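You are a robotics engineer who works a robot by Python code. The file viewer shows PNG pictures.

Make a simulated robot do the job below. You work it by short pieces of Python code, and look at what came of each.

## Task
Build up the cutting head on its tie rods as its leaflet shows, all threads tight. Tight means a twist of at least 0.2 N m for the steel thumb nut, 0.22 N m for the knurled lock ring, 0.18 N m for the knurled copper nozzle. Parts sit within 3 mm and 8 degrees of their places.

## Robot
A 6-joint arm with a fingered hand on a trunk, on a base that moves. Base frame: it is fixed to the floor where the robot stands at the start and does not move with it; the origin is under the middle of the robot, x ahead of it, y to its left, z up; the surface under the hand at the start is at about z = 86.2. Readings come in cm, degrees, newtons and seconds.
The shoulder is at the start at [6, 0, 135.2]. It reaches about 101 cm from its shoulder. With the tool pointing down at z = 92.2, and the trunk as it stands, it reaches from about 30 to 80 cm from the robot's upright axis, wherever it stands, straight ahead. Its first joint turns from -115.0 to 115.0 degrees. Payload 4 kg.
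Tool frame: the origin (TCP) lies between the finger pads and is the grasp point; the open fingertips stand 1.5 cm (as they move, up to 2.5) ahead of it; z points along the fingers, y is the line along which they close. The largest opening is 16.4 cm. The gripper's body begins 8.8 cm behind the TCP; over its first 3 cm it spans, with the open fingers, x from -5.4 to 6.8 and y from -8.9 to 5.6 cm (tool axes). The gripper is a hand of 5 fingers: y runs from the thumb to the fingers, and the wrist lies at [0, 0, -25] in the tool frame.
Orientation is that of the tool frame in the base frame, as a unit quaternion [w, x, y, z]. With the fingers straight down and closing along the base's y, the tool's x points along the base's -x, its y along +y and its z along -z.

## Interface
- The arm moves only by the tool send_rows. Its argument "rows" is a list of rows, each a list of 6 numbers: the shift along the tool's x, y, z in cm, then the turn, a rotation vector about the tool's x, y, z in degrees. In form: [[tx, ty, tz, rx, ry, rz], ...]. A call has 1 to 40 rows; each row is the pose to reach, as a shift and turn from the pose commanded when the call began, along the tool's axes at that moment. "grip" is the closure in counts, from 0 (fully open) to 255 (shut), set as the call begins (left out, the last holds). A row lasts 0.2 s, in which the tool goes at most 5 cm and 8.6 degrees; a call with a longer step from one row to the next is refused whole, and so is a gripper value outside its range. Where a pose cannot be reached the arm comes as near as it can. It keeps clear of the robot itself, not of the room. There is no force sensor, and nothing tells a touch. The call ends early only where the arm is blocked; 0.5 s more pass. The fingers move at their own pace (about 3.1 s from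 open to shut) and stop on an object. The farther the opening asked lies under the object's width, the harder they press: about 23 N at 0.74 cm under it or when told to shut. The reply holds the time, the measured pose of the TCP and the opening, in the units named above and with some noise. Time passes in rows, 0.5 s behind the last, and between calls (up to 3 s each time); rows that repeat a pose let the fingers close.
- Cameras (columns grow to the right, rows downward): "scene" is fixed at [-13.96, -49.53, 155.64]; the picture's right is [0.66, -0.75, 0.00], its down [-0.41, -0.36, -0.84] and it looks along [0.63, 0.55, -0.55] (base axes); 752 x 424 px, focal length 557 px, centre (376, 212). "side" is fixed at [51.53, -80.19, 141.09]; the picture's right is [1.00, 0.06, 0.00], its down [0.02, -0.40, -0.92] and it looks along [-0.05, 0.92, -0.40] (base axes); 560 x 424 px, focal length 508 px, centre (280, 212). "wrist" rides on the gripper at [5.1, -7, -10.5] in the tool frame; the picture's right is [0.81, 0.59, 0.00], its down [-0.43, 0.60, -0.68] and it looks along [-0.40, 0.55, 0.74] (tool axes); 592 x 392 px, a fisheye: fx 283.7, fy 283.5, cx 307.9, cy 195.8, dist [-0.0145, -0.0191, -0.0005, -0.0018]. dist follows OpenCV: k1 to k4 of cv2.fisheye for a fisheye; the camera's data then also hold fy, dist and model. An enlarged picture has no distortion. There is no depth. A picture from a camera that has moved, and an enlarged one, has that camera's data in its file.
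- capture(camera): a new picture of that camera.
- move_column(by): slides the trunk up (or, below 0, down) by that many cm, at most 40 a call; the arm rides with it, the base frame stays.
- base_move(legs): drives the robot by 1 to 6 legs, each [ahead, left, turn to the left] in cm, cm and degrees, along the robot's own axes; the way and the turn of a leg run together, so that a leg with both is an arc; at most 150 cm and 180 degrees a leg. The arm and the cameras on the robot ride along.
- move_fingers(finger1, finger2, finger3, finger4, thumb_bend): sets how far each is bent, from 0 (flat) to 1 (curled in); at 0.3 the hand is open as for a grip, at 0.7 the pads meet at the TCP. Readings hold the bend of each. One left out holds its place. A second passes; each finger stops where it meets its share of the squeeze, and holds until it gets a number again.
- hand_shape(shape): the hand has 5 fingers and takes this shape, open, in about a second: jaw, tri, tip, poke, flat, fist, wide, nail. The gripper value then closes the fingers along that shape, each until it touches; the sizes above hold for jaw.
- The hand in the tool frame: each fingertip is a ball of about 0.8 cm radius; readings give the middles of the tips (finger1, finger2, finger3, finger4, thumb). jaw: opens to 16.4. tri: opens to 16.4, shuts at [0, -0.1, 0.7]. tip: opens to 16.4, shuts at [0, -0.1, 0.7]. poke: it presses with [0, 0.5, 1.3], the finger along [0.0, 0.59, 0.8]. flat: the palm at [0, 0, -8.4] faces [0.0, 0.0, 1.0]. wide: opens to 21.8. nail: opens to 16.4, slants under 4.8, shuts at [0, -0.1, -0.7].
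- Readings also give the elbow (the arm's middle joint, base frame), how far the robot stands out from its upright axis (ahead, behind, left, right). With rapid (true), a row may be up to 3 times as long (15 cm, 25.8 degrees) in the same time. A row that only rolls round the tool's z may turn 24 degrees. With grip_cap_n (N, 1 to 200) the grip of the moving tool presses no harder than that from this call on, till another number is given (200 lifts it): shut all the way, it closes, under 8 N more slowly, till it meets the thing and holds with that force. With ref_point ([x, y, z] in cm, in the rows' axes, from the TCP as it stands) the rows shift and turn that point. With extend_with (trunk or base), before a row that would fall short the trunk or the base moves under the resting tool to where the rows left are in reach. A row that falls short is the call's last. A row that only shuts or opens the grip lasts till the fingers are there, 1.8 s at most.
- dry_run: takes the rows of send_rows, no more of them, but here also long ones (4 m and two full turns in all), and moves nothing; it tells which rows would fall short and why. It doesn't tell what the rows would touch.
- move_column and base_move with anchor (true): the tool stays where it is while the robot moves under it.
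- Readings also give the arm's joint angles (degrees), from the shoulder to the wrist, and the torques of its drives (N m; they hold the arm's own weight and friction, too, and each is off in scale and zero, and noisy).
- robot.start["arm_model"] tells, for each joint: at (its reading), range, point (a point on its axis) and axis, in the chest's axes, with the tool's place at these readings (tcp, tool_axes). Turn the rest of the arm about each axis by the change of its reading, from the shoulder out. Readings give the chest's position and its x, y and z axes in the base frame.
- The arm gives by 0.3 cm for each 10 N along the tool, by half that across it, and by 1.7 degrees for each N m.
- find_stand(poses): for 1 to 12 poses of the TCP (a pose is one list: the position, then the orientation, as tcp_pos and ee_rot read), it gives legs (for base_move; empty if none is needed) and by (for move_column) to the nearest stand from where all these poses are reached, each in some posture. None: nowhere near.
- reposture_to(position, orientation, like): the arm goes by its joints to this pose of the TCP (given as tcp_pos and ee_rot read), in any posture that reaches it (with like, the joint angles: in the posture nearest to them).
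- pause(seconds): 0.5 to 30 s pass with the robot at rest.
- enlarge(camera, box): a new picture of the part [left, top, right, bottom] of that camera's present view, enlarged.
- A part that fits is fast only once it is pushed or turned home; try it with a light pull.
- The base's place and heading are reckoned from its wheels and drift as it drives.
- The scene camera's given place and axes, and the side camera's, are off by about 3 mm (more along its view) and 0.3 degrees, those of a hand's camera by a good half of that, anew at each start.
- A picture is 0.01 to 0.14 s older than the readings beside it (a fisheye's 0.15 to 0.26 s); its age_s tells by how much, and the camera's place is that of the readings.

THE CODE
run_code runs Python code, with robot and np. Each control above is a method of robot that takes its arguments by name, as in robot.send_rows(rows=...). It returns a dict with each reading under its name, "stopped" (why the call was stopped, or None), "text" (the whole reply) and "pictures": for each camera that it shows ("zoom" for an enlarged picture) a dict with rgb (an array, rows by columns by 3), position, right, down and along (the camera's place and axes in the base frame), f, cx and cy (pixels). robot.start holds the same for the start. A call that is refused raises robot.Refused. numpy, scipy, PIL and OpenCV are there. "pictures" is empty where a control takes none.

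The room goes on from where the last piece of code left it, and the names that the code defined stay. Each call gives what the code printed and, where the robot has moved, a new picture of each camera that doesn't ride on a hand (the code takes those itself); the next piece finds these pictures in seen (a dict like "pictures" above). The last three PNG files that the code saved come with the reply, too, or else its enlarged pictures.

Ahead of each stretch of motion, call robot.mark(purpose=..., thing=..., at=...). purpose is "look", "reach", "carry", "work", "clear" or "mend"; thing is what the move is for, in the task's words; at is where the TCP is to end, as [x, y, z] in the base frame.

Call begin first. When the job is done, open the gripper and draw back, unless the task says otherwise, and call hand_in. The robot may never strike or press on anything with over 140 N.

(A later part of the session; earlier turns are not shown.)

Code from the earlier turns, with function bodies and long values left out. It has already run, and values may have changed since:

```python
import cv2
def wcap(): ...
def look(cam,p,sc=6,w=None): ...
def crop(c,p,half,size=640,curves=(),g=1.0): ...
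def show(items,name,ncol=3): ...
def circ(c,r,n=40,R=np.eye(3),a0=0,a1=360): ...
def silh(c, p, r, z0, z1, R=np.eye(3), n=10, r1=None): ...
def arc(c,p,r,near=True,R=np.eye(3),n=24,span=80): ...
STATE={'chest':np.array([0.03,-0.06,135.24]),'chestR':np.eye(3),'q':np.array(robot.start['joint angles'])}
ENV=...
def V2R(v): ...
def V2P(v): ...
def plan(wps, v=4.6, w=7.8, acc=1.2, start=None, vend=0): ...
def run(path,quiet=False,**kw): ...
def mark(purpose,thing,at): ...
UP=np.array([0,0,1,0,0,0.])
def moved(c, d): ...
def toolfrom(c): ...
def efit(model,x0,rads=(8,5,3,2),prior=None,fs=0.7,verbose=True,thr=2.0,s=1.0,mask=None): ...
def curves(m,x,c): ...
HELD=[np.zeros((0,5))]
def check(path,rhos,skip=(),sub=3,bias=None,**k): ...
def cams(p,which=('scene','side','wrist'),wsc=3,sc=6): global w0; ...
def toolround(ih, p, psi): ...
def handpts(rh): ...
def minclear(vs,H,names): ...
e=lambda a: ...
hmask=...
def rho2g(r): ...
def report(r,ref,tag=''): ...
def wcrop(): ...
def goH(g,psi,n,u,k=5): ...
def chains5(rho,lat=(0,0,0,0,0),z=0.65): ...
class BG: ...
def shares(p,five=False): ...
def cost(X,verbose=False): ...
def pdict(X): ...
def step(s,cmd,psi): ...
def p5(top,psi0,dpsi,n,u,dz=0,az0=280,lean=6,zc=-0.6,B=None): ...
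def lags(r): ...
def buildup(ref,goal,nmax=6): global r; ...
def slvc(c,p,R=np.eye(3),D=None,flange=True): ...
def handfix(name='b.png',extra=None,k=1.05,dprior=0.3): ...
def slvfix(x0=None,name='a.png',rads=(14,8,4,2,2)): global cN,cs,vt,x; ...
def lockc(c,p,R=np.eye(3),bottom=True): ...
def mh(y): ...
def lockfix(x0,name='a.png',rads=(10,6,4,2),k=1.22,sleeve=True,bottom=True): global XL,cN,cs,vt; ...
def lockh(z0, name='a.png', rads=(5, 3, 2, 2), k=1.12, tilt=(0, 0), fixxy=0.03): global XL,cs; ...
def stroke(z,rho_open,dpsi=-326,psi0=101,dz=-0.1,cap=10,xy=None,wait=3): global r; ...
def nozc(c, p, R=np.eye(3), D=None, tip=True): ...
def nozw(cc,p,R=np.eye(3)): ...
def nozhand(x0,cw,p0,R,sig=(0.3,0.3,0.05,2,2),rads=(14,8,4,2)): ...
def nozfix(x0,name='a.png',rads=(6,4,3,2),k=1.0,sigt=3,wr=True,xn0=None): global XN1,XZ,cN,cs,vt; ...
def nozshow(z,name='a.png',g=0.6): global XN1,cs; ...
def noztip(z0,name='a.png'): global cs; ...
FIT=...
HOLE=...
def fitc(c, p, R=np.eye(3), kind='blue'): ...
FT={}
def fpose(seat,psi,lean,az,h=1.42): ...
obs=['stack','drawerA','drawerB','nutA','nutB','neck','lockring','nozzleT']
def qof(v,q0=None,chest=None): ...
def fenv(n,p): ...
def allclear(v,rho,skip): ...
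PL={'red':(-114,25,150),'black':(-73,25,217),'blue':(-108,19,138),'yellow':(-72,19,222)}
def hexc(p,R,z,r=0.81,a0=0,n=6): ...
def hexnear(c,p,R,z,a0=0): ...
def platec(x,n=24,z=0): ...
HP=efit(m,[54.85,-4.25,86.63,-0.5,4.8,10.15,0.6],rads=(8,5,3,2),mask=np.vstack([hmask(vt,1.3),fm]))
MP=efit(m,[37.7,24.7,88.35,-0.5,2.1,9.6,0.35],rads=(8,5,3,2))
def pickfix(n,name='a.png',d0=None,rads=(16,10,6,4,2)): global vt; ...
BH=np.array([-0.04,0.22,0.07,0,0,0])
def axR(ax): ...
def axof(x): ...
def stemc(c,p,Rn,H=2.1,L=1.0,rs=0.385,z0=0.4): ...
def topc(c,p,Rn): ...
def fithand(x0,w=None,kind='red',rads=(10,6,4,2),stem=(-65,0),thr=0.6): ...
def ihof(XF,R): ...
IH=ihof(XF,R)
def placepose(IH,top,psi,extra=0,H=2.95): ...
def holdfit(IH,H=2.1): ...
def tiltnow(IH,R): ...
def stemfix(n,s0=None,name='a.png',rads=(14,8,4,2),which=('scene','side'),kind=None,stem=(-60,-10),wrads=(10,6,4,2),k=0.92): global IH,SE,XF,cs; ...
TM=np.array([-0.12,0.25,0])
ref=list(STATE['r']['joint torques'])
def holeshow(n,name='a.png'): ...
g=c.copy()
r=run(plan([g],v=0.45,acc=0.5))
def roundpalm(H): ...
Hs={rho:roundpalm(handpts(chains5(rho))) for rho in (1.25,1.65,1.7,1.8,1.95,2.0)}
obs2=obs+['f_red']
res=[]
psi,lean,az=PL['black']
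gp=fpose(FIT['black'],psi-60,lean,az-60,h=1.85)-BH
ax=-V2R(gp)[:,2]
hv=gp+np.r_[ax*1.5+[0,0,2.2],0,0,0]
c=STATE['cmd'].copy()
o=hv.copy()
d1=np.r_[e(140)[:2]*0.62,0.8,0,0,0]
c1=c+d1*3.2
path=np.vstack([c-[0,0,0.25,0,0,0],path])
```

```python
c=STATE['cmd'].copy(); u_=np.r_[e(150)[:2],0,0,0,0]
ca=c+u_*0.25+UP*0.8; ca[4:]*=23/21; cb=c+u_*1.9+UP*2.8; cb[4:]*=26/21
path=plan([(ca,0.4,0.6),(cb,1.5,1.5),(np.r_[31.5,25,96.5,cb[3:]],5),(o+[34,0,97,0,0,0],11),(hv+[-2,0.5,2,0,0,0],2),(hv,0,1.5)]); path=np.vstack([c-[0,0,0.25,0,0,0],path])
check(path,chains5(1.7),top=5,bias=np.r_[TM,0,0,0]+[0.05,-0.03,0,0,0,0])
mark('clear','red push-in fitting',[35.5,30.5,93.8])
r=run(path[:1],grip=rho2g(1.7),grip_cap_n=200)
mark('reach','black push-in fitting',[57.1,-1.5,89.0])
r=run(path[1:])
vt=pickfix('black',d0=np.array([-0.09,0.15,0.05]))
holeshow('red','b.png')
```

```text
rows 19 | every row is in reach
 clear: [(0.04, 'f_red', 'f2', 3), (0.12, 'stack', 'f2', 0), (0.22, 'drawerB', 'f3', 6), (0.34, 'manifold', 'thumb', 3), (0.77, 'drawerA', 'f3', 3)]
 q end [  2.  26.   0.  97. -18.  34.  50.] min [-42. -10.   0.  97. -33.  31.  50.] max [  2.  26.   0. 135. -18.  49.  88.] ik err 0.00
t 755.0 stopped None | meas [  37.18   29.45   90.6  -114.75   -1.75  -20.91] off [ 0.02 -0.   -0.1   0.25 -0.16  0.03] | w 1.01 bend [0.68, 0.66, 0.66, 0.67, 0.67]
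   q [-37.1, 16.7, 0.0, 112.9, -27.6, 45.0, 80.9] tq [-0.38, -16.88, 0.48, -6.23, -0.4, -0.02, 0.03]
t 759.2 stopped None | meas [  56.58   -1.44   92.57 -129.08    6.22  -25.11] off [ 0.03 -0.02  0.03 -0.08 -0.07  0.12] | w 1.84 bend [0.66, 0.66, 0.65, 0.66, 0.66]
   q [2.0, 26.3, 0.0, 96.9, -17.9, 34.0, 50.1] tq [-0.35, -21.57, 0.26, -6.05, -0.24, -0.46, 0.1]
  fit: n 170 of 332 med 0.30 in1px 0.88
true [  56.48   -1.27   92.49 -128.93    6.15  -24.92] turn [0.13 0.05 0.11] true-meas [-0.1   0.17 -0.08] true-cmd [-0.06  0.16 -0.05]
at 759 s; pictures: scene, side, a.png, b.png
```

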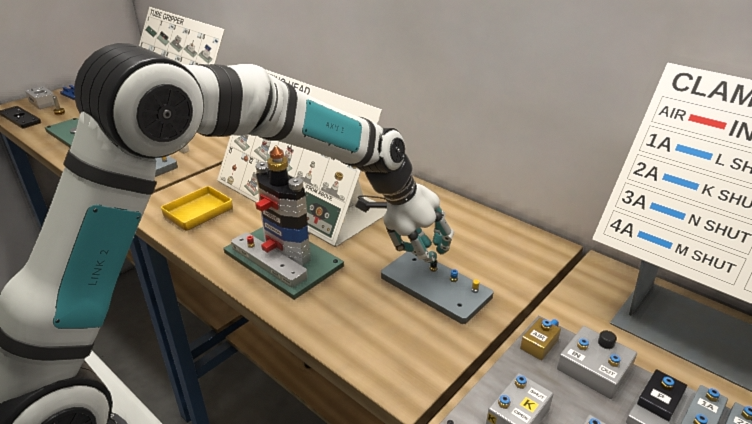

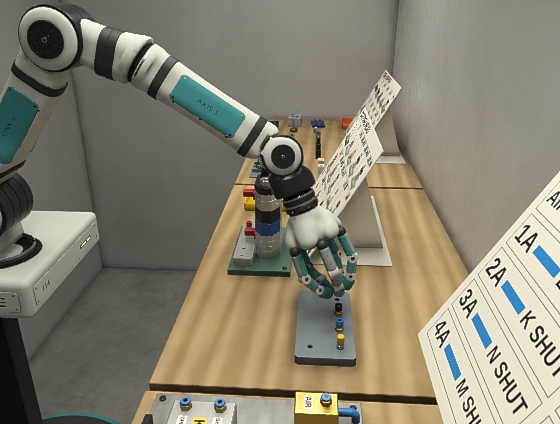

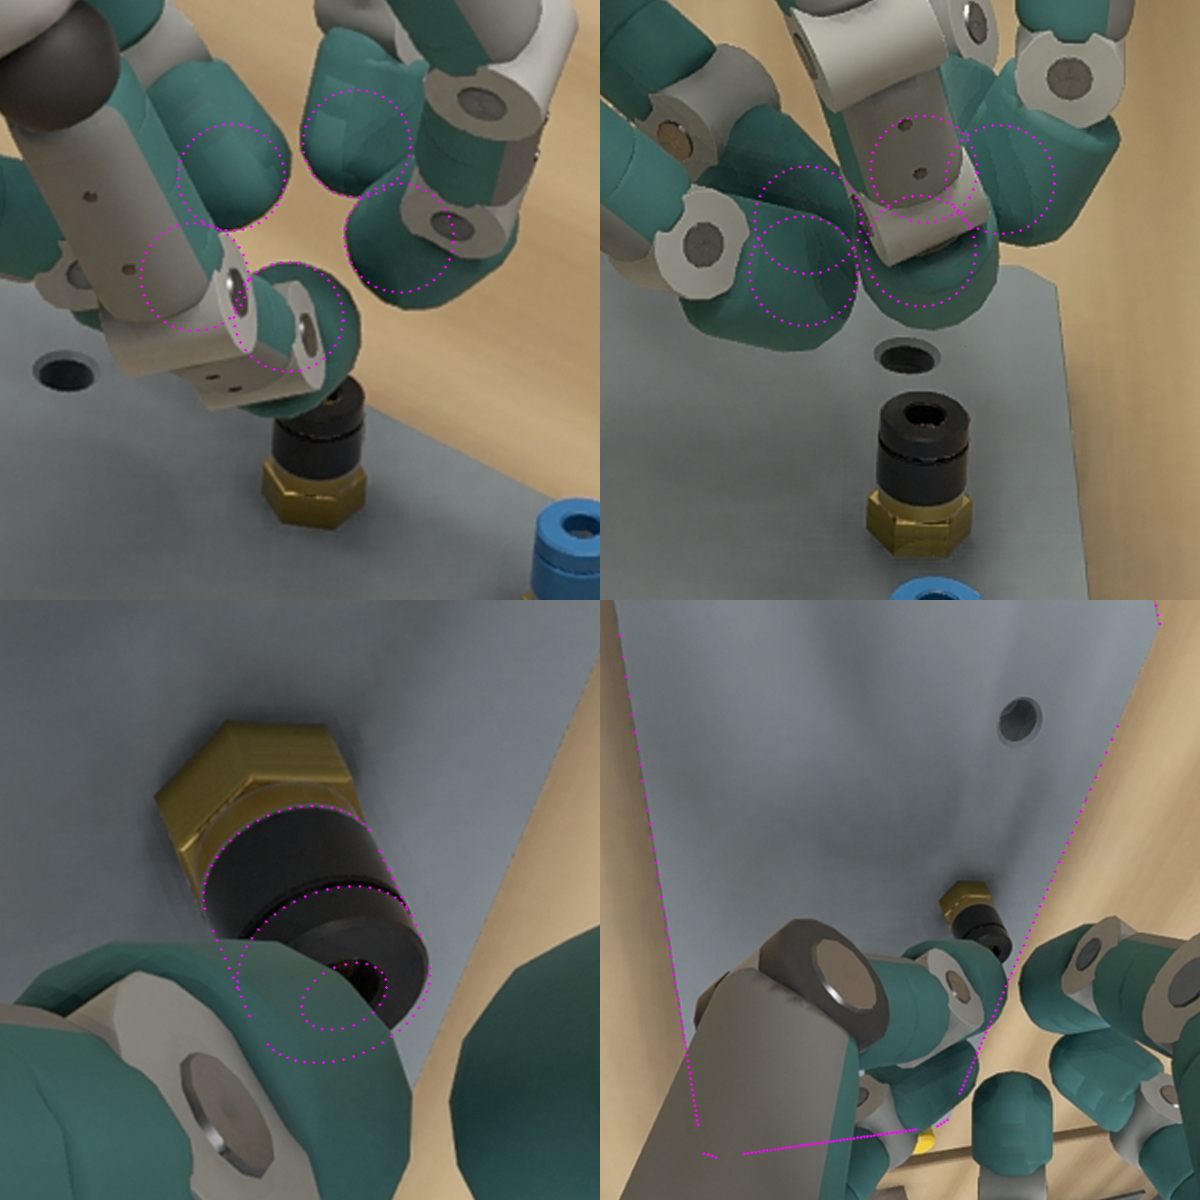

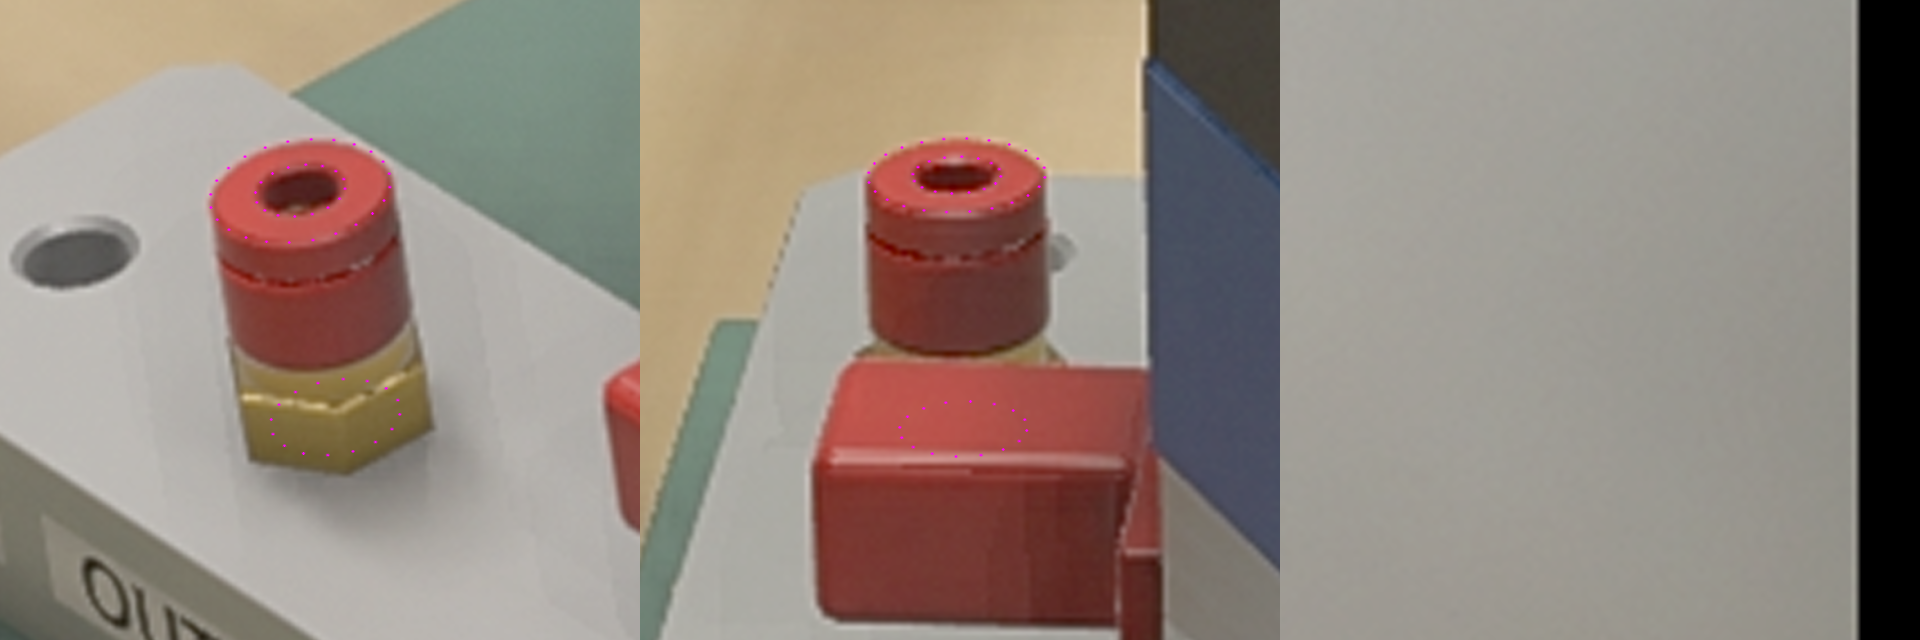

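```python
def grab(n,psi,lean,az,B,h=1.68,dh=0.2,rho=1.95,cap=10):
    global r,ref
    g1=fpose(FIT[n],psi,lean,az,h=h+dh)-B; g=fpose(FIT[n],psi,lean,az,h=h)-B; ax=-V2R(g)[:,2]
    ref=list(STATE['r']['joint torques'])
    r=run(plan([(g1+np.r_[ax*0.5+[0,0,1.0],0,0,0],0.8,1.3),(g1,0,0.7)],acc=0.6),grip=rho2g(rho),quiet=True); report(r,ref)
    off=(STATE['meas']-STATE['cmd'])[:3]; print('   meas',STATE['meas'])
    return g1,g
psi,lean,az=PL['black']
BH=np.array([-0.08,0.16,-0.05,0,0,0]); g1,g=grab('black',psi-60,lean,az-60,BH)
cs=cams(FT['black'],which=('scene','side'))
show([crop(c,FT['black']-[0,0,0.6],3.0,640,g=0.8,curves=fitc(c,FT['black'])) for c in cs]+[(cv2.resize(wcrop()[0],(640,640)),None)],'a.png')
```

```text
760.4 None psi -129 tq7 -0.01 Mz 0.14 F u 0.3 n -0.7 up -0.5 off [ 0.01 -0.19  0.04] 
     rho [1.86 2.03 1.85 2.09 1.82] z [0.62 0.73 0.55 0.59 0.61] lag [ 0.  1.  2.  1. -1.]
   meas [  57.19   -1.83   89.18 -129.08    6.22  -25.11]
at 760 s; pictures: scene, side, a.png
```

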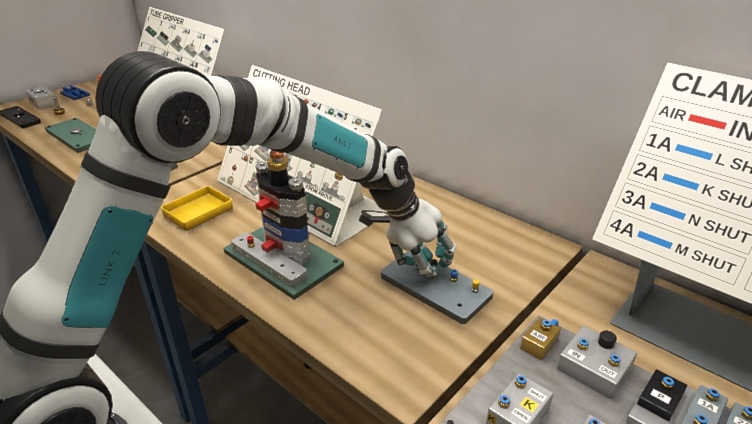

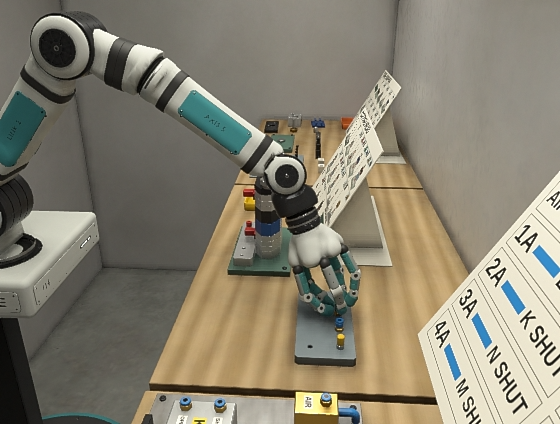

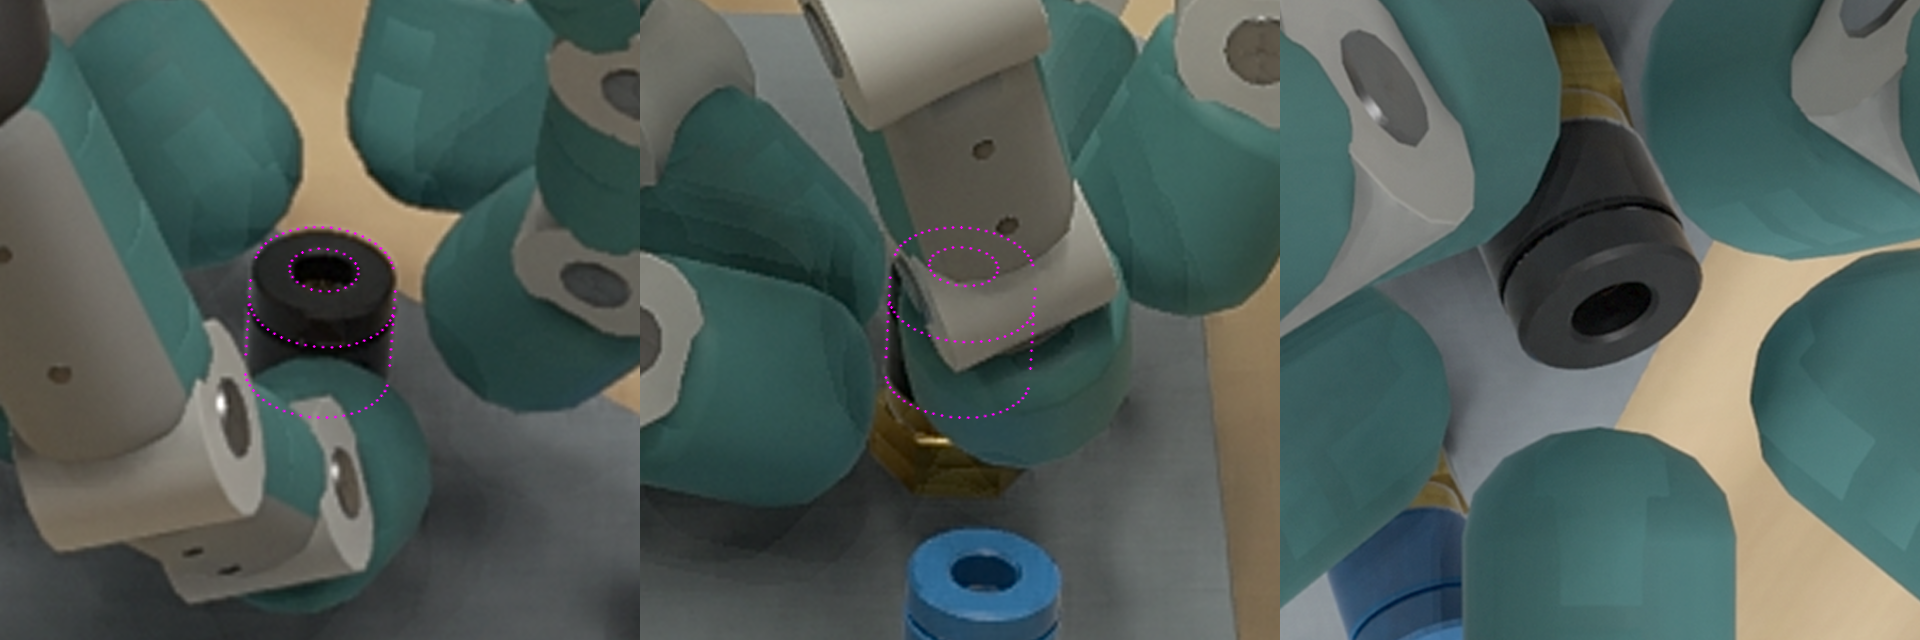

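```python
c=STATE['cmd'].copy(); g=c+[0,0.15,-0.33,0,0,0]
r=run([(c+g)/2]+[g]*4,grip=255,grip_cap_n=10); report(r,ref)
im0=wcrop()
mark('carry','black push-in fitting',[37.1,19.8,92.0])
r=run(plan([(g+[0,0,1.3,0,0,0],0.3,0.45),(g+[0,0,3.5,0,0,0],0,1.3)],acc=0.5)); report(r,ref)
ENV.pop('f_black'); LEFT=['blue','yellow']
w=wcap(); v0=toolfrom(w); p0,R=V2P(v0)
XF,m,cwt,cws,p0,R=fithand(np.r_[0.0,0.15,0.05,-5.5,2.5],w,stem=None,rads=(16,10,6,4,2)); print(XF.round(2)); pt=p0+R@XF[:3]; Rn=axof(XF[3:5])
pf=FT['black']+[0,0,3.5]; cs=cams(pf-[0,0,1.5],which=('scene','side'))
show([im0,crop(cwt,pt,1.3,600,g=0.5,curves=curves(m,XF,cwt)),crop(cws,pt-Rn[:,2]*2.95,1.3,600,g=0.6,curves=stemc(cws,pt,Rn,L=0.85))]+[crop(c,pf-[0,0,1.8],2.4,600,g=0.7,curves=fitc(c,pf)+silh(c,pf,0.38,-2.95,-2.1)) for c in cs],'a.png')
```

```text
t 761.9 stopped None | meas [  57.06   -1.39   88.82 -129.08    6.12  -25.06] off [-0.12  0.1   0.01 -0.08 -0.17  0.17] | w 0.88 bend [0.69, 0.68, 0.67, 0.68, 0.68]
   q [2.1, 30.1, 0.0, 97.0, -19.7, 30.4, 52.2] tq [0.49, -21.05, 0.04, -6.41, -0.04, -0.61, -0.04]
 761.9 None psi -129 tq7 -0.04 Mz 0.17 F u 0.2 n 1.2 up -0.6 off [-0.12  0.1   0.01] 
     rho [1.02 1.17 1.37 1.28 1.13] z [0.56 0.62 0.71 0.6  0.65] lag [-4.  5.  0.  2.  1.]
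t 763.7 stopped None | meas [  57.32   -1.61   92.24 -129.08    6.22  -25.11] off [ 0.14 -0.12 -0.07 -0.08 -0.07  0.12] | w 0.87 bend [0.69, 0.68, 0.67, 0.68, 0.68]
   q [2.1, 27.4, 0.0, 95.6, -17.7, 34.1, 49.8] tq [0.23, -21.69, 0.03, -6.26, 0.03, -0.37, -0.01]
 763.7 None psi -129 tq7 -0.01 Mz 0.15 F u -0.4 n -0.5 up 0.7 off [ 0.14 -0.12 -0.07] 
     rho [1.02 1.21 1.37 1.28 1.13] z [0.56 0.63 0.71 0.6  0.65] lag [-4. -1.  0.  2.  1.]
  fit: n 38 of 60 med 0.25 in1px 0.92
[-0.16  0.27  0.19 -9.29  1.66]
at 764 s; pictures: scene, side, a.png
```

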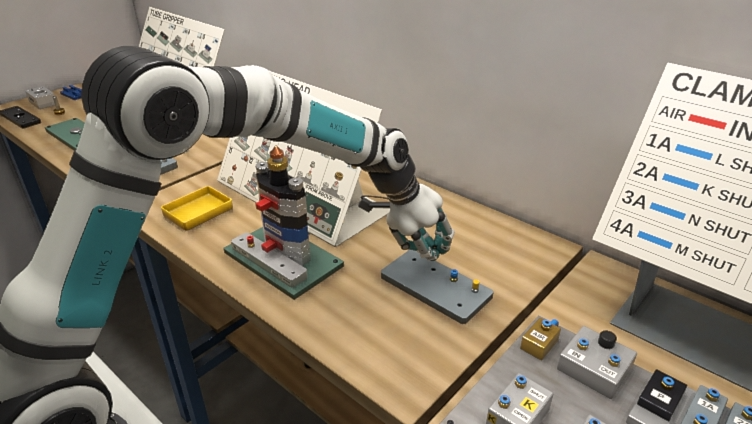

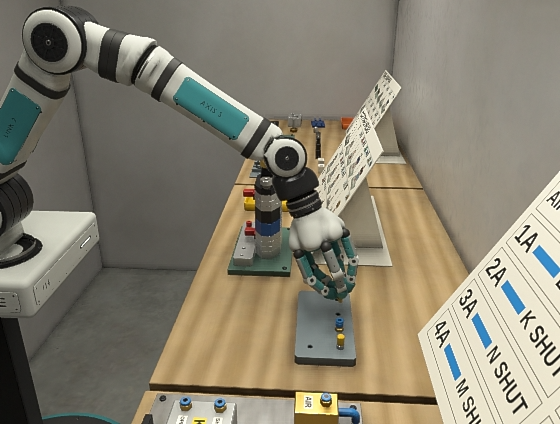

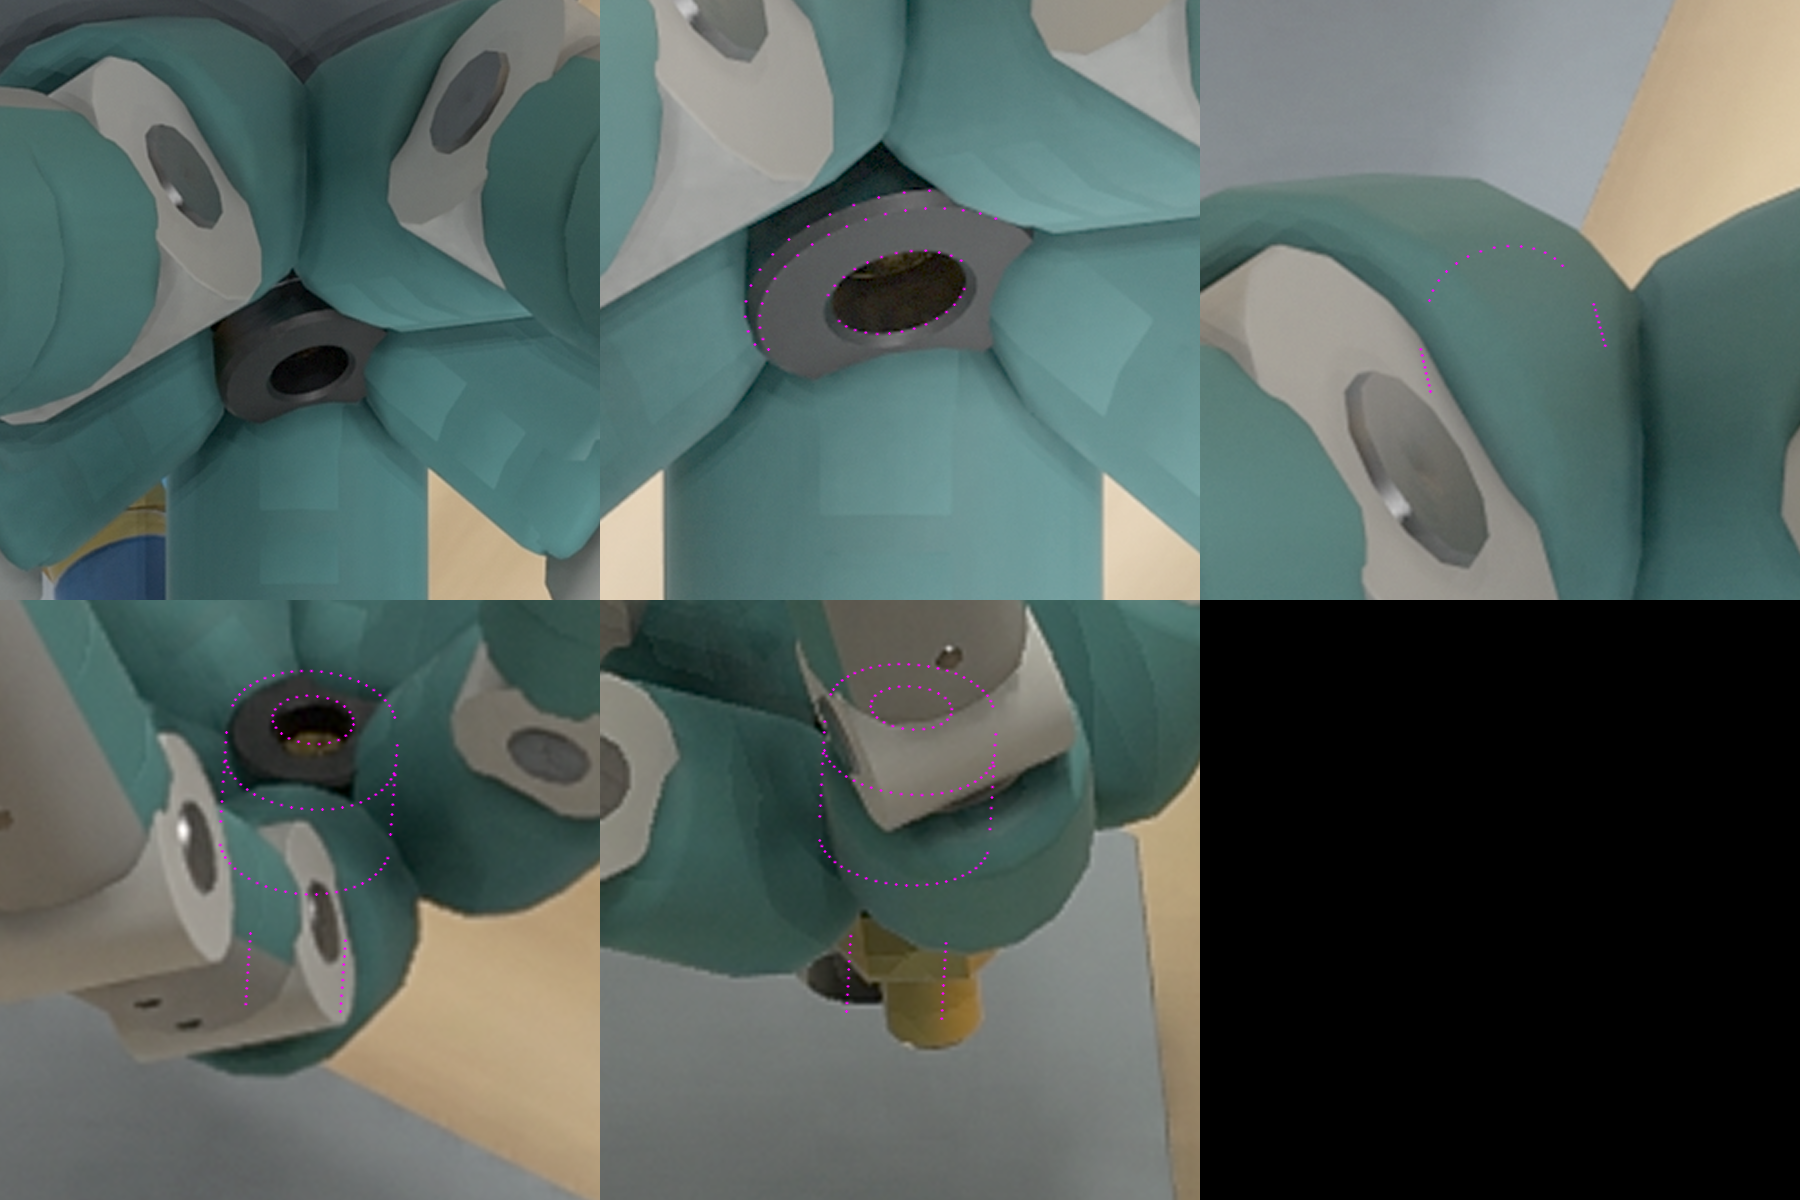

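```python
def jointfit(x0,n,land,name='a.png',rads=(10,6,4,2),tsig=3,scene_top=(40,260),stem_cams=('side',),wstem=None,k=0.95,t0=None):
    # x0: top (world) and tilt; land: 'holder' or 'manifold'
    global JF,IH,vt,cs
    H=2.45 if n=='yellow' else 2.1; rs=0.29 if n=='yellow' else 0.385; t0=x0[3:5] if t0 is None else t0
    w=wcap(); v0=toolfrom(w); d0=np.r_[STATE['meas'][:3]+(np.array([-0.09,0.16,-0.02]) if land=='holder' else TM)-v0[:3],0,0,0]; vm=v0+d0
    pl=np.array([55.5,x0[1],86.6]) if land=='holder' else np.array([37.6,x0[1],88.3]); cp=look('wrist',pl-d0[:3],sc=2.2,w=w)
    def ml(d):
        c2=moved(cp,d); return [(c2,cv) for cv in (platec(HP,n=50) if land=='holder' else platec(MP,n=70)+[circ(HOLE[q],0.38 if q=='yellow' else 0.48,20) for q in HOLE if q in LEFT or q==n])]
    ob=[np.r_[FT[q]-[0,0,z],0.9] for q in LEFT for z in (0.3,1,1.6)]+[np.r_[HOLE[q]+[0,0,z],0.9] for q in HOLE if q not in LEFT and q!=n for z in (0.3,1,1.7)]+[np.r_[x0[:3]-[0,0,z],0.85] for z in (1,1.8,2.6)]+[[xx,24.68,90.1,1.15] for xx in (37.8,38.6,39.4)]
    d=efit(ml,d0,rads=(12,8,4,2),mask=np.vstack([hmask(vm,1.15),ob]),prior=lambda d:np.r_[(d[:3]-d0[:3])/0.2,d[3:]/0.12],thr=1.2); vt=toolfrom(moved(w,d)); p0,R=V2P(vt)
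    print('true-meas',(vt[:3]-STATE['meas'][:3]).round(2),'turn',d[3:].round(2))
    cs=cams(x0[:3]-[0,0,1.5],which=('scene','side')); cwt=look('wrist',V2P(v0)[0]+R@[0,0.1,0.1],sc=6,w=w); cws=look('wrist',x0[:3]-d[:3]-[0,0,H+0.8],sc=6,w=w)
    XW,_,_,_,pw,Rw=fithand(np.r_[XF[:3],t0],w,kind=n,stem=wstem,rads=(10,6,4,2)); xs=np.r_[p0+R@XW[:3],t0]; print('wrist alone',XW.round(2),'top',xs[:3].round(2))
    def m(x):
        p=x[:3]; Rn=axof(x[3:5]); ax=Rn[:,2]; dd=d+np.r_[x[5:8],0,0,0]; cc=moved(cwt,dd); v=Rn.T@(cc['position']-p); a=np.degrees(np.arctan2(v[1],v[0]))
        out=[(cc,cv) for cv in wtop(p,Rn,a,n)]
        if wstem: out+=[(moved(cws,dd),circ(p-ax*(H+0.82),rs-0.045,10,Rn,a+wstem[0],a+wstem[1]))]
        if scene_top and n!='yellow': out+=[(cs[0],circ(p-ax*0.03,0.315,20,Rn))]
        for c in cs:
            if c['cam'] in stem_cams: s=p-ax*(H+0.85); out+=[(c,cv) for cv in silh(c,s,rs,0.12,0.5,Rn,n=8)+[arc(c,s+ax*0.02,rs-0.05,True,Rn,n=16,span=70)]]
        return out
    def pri(x): return np.r_[(x[3:5]-t0)/tsig,x[5:8]/0.05]
    msk=hmask(vt,k); occl0=globals()['occl']
    globals()['occl']=lambda c,cv,S:(np.zeros(len(cv),bool) if (c['cam']=='wrist' or len(cv)==20) else occl0(c,cv,S))
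    try: x=efit(m,np.r_[xs,0,0,0],rads=rads,prior=pri,mask=msk,thr=0.6)
    finally: globals()['occl']=occl0
    JF=x; Rn=axof(x[3:5]); se=x[:3]-Rn[:,2]*(H+0.85); IH=(R.T@(x[:3]-p0-x[5:8]),R.T@Rn)
    print('top',x[:3].round(2),'tilt',x[3:5].round(1),'shift',x[5:8].round(2),'in hand',IH[0].round(2),'stem end - hole',(se-HOLE[n]).round(2))
    dd=d+np.r_[x[5:8],0,0,0]
    show([crop(c,x[:3]-[0,0,1.6],2.3,600,g=0.6,curves=curves(m,x,c)+[circ(HOLE[n],rs+0.1,24)]) for c in cs]+[crop(moved(cwt,dd),x[:3],1.3,600,g=0.5,curves=curves(m,x,cwt)),crop(moved(cws,dd),se,1.5,600,g=0.6,curves=curves(m,x,cws)+[circ(HOLE[n],rs+0.1,24)]),crop(moved(cp,d),pl,7,600,g=0.7,curves=curves(ml,d,cp))],name); return x
def wtop(p,Rn,a,n):
    ax=Rn[:,2]; return [circ(p-ax*0.05,0.3,14,Rn,a+110,a+250),circ(p,0.34,12,Rn,a-60,a+60),circ(p,0.62,21,Rn,a-50,a+100),circ(p-ax*0.05,0.675,14,Rn,a-20,a+100)]
XF[3:5]=[-6.5,2.2]
x=jointfit(np.r_[pf,-6.5,2.2],'black','holder')
```

```text
fit: n 122 of 216 med 0.23 in1px 1.00
true-meas [-0.23  0.26 -0.06] turn [0.05 0.02 0.07]
  fit: n 37 of 60 med 0.26 in1px 0.92
wrist alone [-0.16  0.27  0.2  -9.14  1.58] top [57.25 -1.67 92.1 ]
  fit: n 87 of 113 med 0.29 in1px 0.94
top [57.27 -1.66 92.22] tilt [-8.2  1.6] shift [ 0.04 -0.04  0.09] in hand [-0.14  0.23  0.15] stem end - hole [ 20.36 -21.64   0.96]
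at 764 s; pictures: a.png
```

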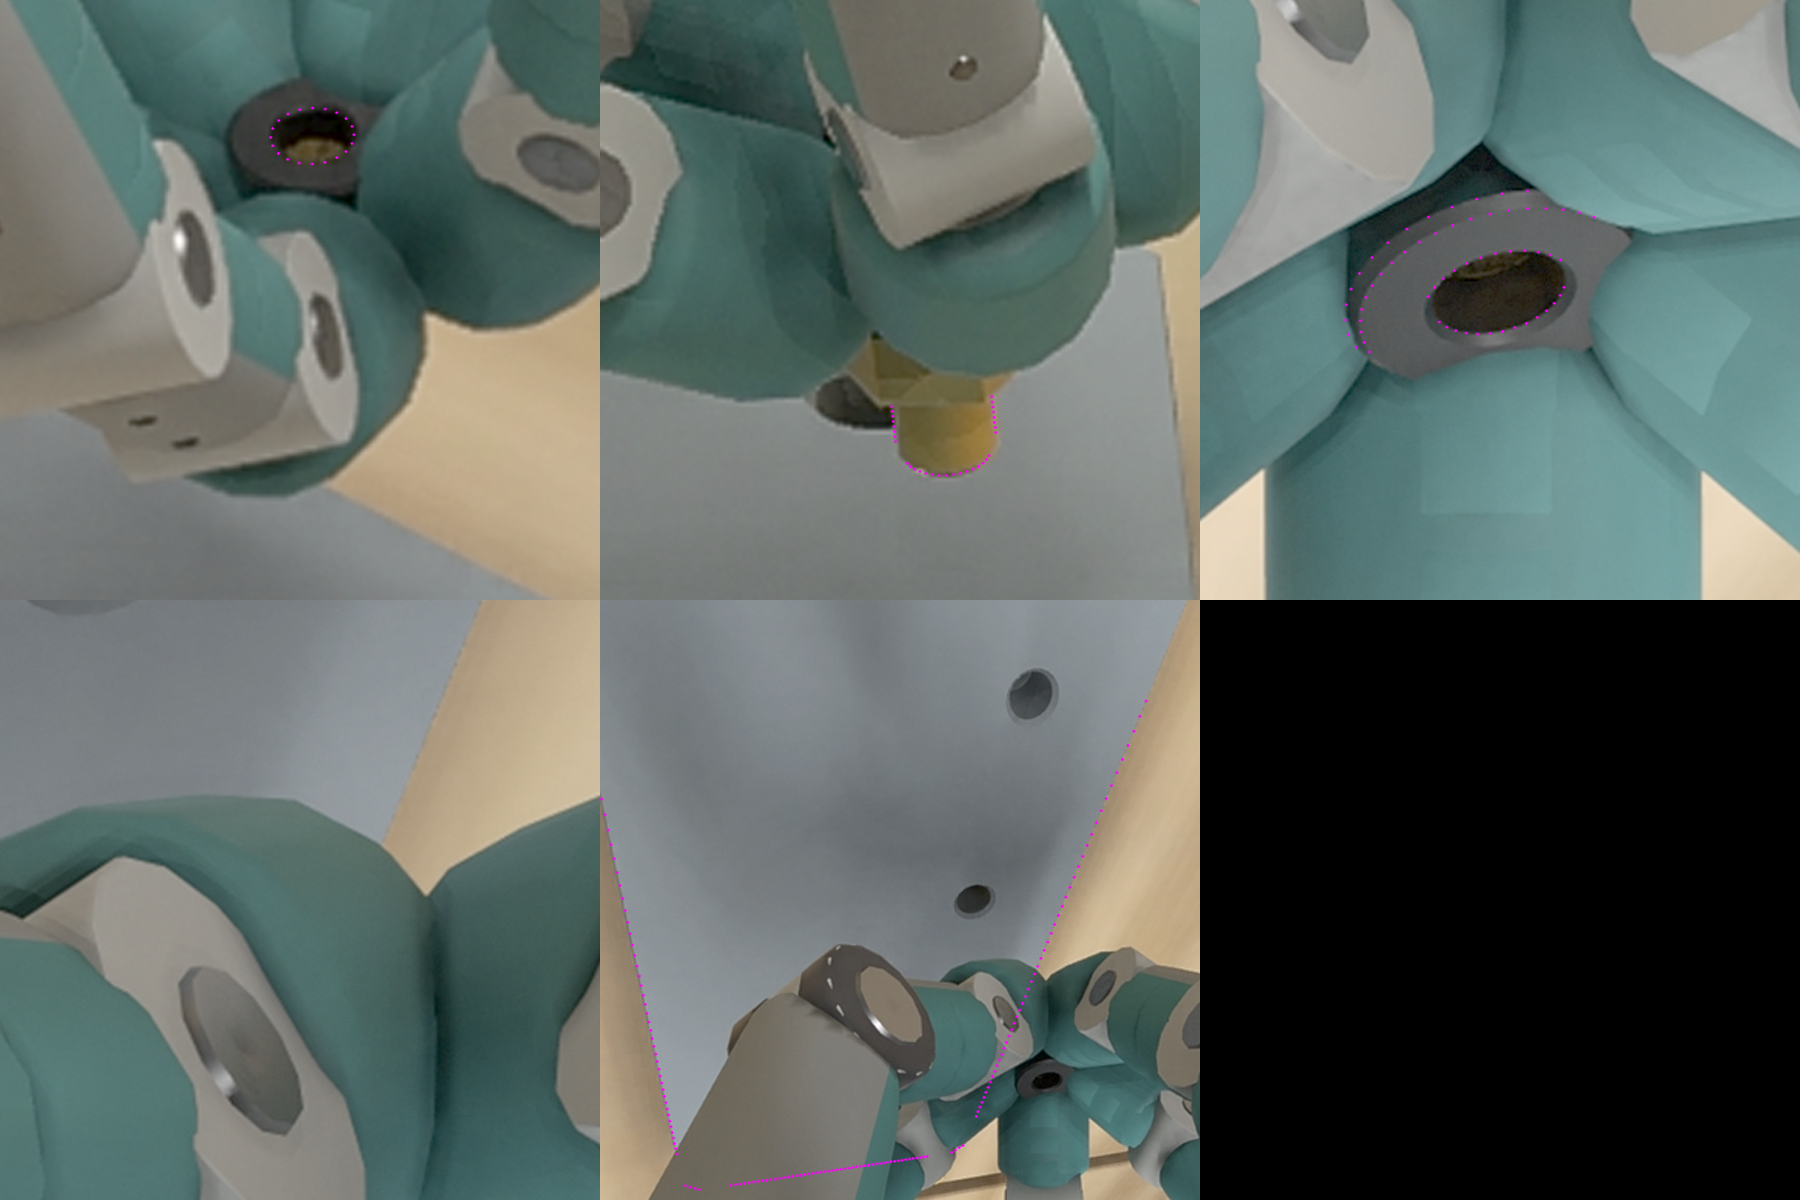

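```python
holdfit(IH)
for extra in (3,4.5):
    for psi in (-75,-72,-69,-66,-63):
        vs=[placepose(IH,HOLE['black']+[0,0,2.1+dz],psi,extra) for dz in (0,0.7,1.4)]
        print(extra,psi,'lean %.1f'%np.hypot(*vs[0][4:]),'az %.0f'%(np.degrees(np.arctan2(vs[0][5],vs[0][4]))+psi+360),[minclear([v],Hs[1.25],obs2) for v in vs],minclear(vs[:1],Hs[1.65],obs2))
BM=np.array([-0.08,0.22,-0.08,0,0,0])
hv=placepose(IH,HOLE['black']+[0,0,2.95+0.6],-69,4.5)-BM; h2=hv+[-0.5,-0.35,0,0,0,0]; c=STATE['cmd'].copy()
path=plan([(np.r_[44,3,96,-100,hv[4:]],8),(h2+[-2.2,-4.5,2.5,-4,0,0],2.5,3.5),(h2,0,1.2)])
check(path,chains5(1.25),top=7,bias=BM)
```

```text
3 -75 lean 20.8 az 202 [(0.17, 'drawerB', 'palm'), (0.16, 'drawerB', 'f2'), (0.06, 'drawerB', 'f2')] (0.14, 'stack', 'f2')
3 -72 lean 20.8 az 205 [(0.22, 'drawerB', 'palm'), (0.15, 'drawerB', 'f2'), (0.05, 'drawerB', 'f2')] (0.17, 'drawerB', 'f2')
3 -69 lean 20.8 az 208 [(0.3, 'drawerB', 'f2'), (0.16, 'drawerB', 'f2'), (0.04, 'drawerB', 'f2')] (0.19, 'drawerB', 'f2')
3 -66 lean 20.8 az 211 [(0.34, 'drawerB', 'f2'), (0.17, 'drawerB', 'f2'), (0.04, 'drawerB', 'f2')] (0.15, 'stack', 'f3')
3 -63 lean 20.8 az 214 [(0.23, 'stack', 'f3'), (0.19, 'drawerB', 'f2'), (0.04, 'drawerB', 'f2')] (-0.02, 'stack', 'f3')
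4.5 -75 lean 22.3 az 202 [(0.37, 'drawerB', 'palm'), (0.25, 'drawerB', 'f2'), (0.14, 'drawerB', 'f2')] (0.27, 'drawerB', 'f2')
4.5 -72 lean 22.3 az 205 [(0.41, 'drawerB', 'f2'), (0.26, 'drawerB', 'f2'), (0.13, 'drawerB', 'f2')] (0.3, 'drawerB', 'f2')
4.5 -69 lean 22.3 az 208 [(0.47, 'drawerB', 'f2'), (0.28, 'drawerB', 'f2'), (0.13, 'drawerB', 'f2')] (0.36, 'drawerB', 'f2')
4.5 -66 lean 22.3 az 211 [(0.54, 'drawerB', 'f2'), (0.32, 'drawerB', 'f2'), (0.14, 'drawerB', 'f2')] (0.36, 'stack', 'f3')
4.5 -63 lean 22.3 az 214 [(0.44, 'stack', 'f3'), (0.37, 'drawerB', 'f2'), (0.16, 'drawerB', 'f2')] (0.19, 'stack', 'f3')
 rows 14 | every row is in reach
 clear: [(0.48, 'drawerB', 'f2', 42), (0.56, 'manifold', 'held', 42), (1.36, 'stack', 'f2', 42), (2.11, 'drawerA', 'f2', 42), (2.56, 'plate', 'held', 42), (2.59, 'holder', 'held', 0), (2.83, 'nutA', 'palm', 42)]
 q end [-15.   2.   0. 130.  11.  26. -15.] min [-15.  -4.   0.  96. -18.  26. -15.] max [  2.  27.   0. 133.  11.  34.  50.] ik err 0.00
at 764 s; pictures: scene, side
```

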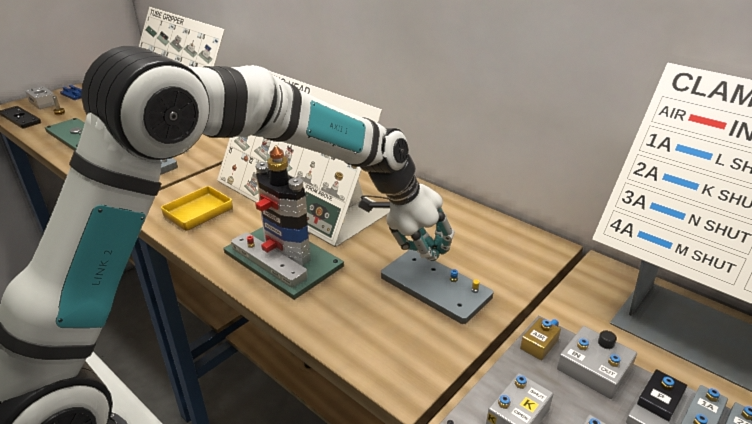

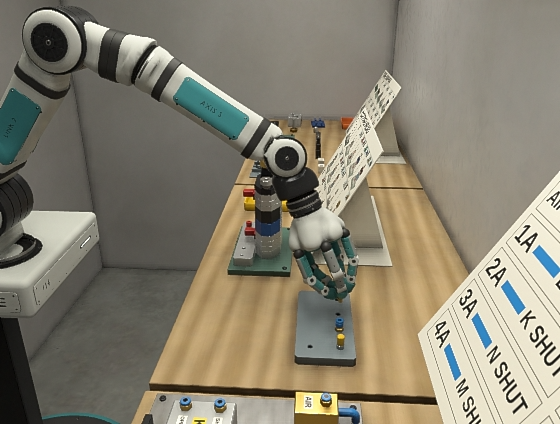

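```python
def placepose2(IH,top,psi,extra,eaz,H=2.95):
    v=toolround(IH,top,psi); v2=v.copy(); a=np.radians(eaz-psi); v2[4:]+=extra*np.array([np.cos(a),np.sin(a)]); q=IH[0]-IH[1][:,2]*H
    v2[:3]+=V2R(v)@q-V2R(v2)@q; return v2
for eaz in (210,225,240):
    vs=[placepose2(IH,HOLE['black']+[0,0,2.1+dz],-68,4.3,eaz) for dz in (0,0.7,1.4)]; print(eaz,[minclear([v],Hs[1.25],obs2) for v in vs],minclear(vs[:1],Hs[1.65],obs2))
hv=placepose2(IH,HOLE['black']+[0,0,2.95+0.6],-68,4.3,225)-BM; h2=hv+[-0.4,-0.4,0,0,0,0]
path=plan([(np.r_[44,3,96,-100,hv[4:]],8),(h2+[-2.2,-4.5,2.5,-4,0,0],2.5,3.5),(h2,0,1.2)])
r=run(path)
R=V2R(STATE['meas']); t0=tiltnow(IH,R); pt=STATE['meas'][:3]+TM+R@IH[0]; XF[:3]=IH[0]
x=jointfit(np.r_[pt,t0],'black','manifold',tsig=1.5)
```

```text
210 [(0.48, 'drawerB', 'f2'), (0.28, 'drawerB', 'f2'), (0.13, 'drawerB', 'f2')] (0.36, 'drawerB', 'f2')
225 [(0.61, 'drawerB', 'f2'), (0.42, 'drawerB', 'f2'), (0.25, 'drawerB', 'f2')] (0.41, 'stack', 'f3')
240 [(0.58, 'stack', 'f3'), (0.53, 'drawerB', 'f2'), (0.35, 'drawerB', 'f2')] (0.34, 'stack', 'f3')
t 767.2 stopped None | meas [ 36.39  19.25  92.17 -68.16   4.21 -21.65] off [-0.16  0.1   0.15 -0.16  0.3  -0.02] | w 0.91 bend [0.69, 0.68, 0.67, 0.68, 0.68]
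   q [-13.7, 2.5, 0.0, 129.1, 15.3, 28.1, -20.3] tq [0.26, -13.24, 0.56, -5.65, 0.52, -0.35, -0.03]
  fit: n 65 of 356 med 0.23 in1px 1.00
true-meas [ 0.05  0.22 -0.24] turn [-0.03  0.04  0.  ]
  fit: n 30 of 60 med 0.41 in1px 0.77
wrist alone [-0.17  0.26  0.1  -5.41 -1.55] top [36.76 19.42 91.92]
  fit: n 78 of 113 med 0.33 in1px 0.77
top [36.68 19.41 92.02] tilt [-4.9 -0.8] shift [ 0.03 -0.01  0.04] in hand [-0.12  0.19  0.01] stem end - hole [-0.39 -0.46  0.74]
at 767 s; pictures: scene, side, a.png
```

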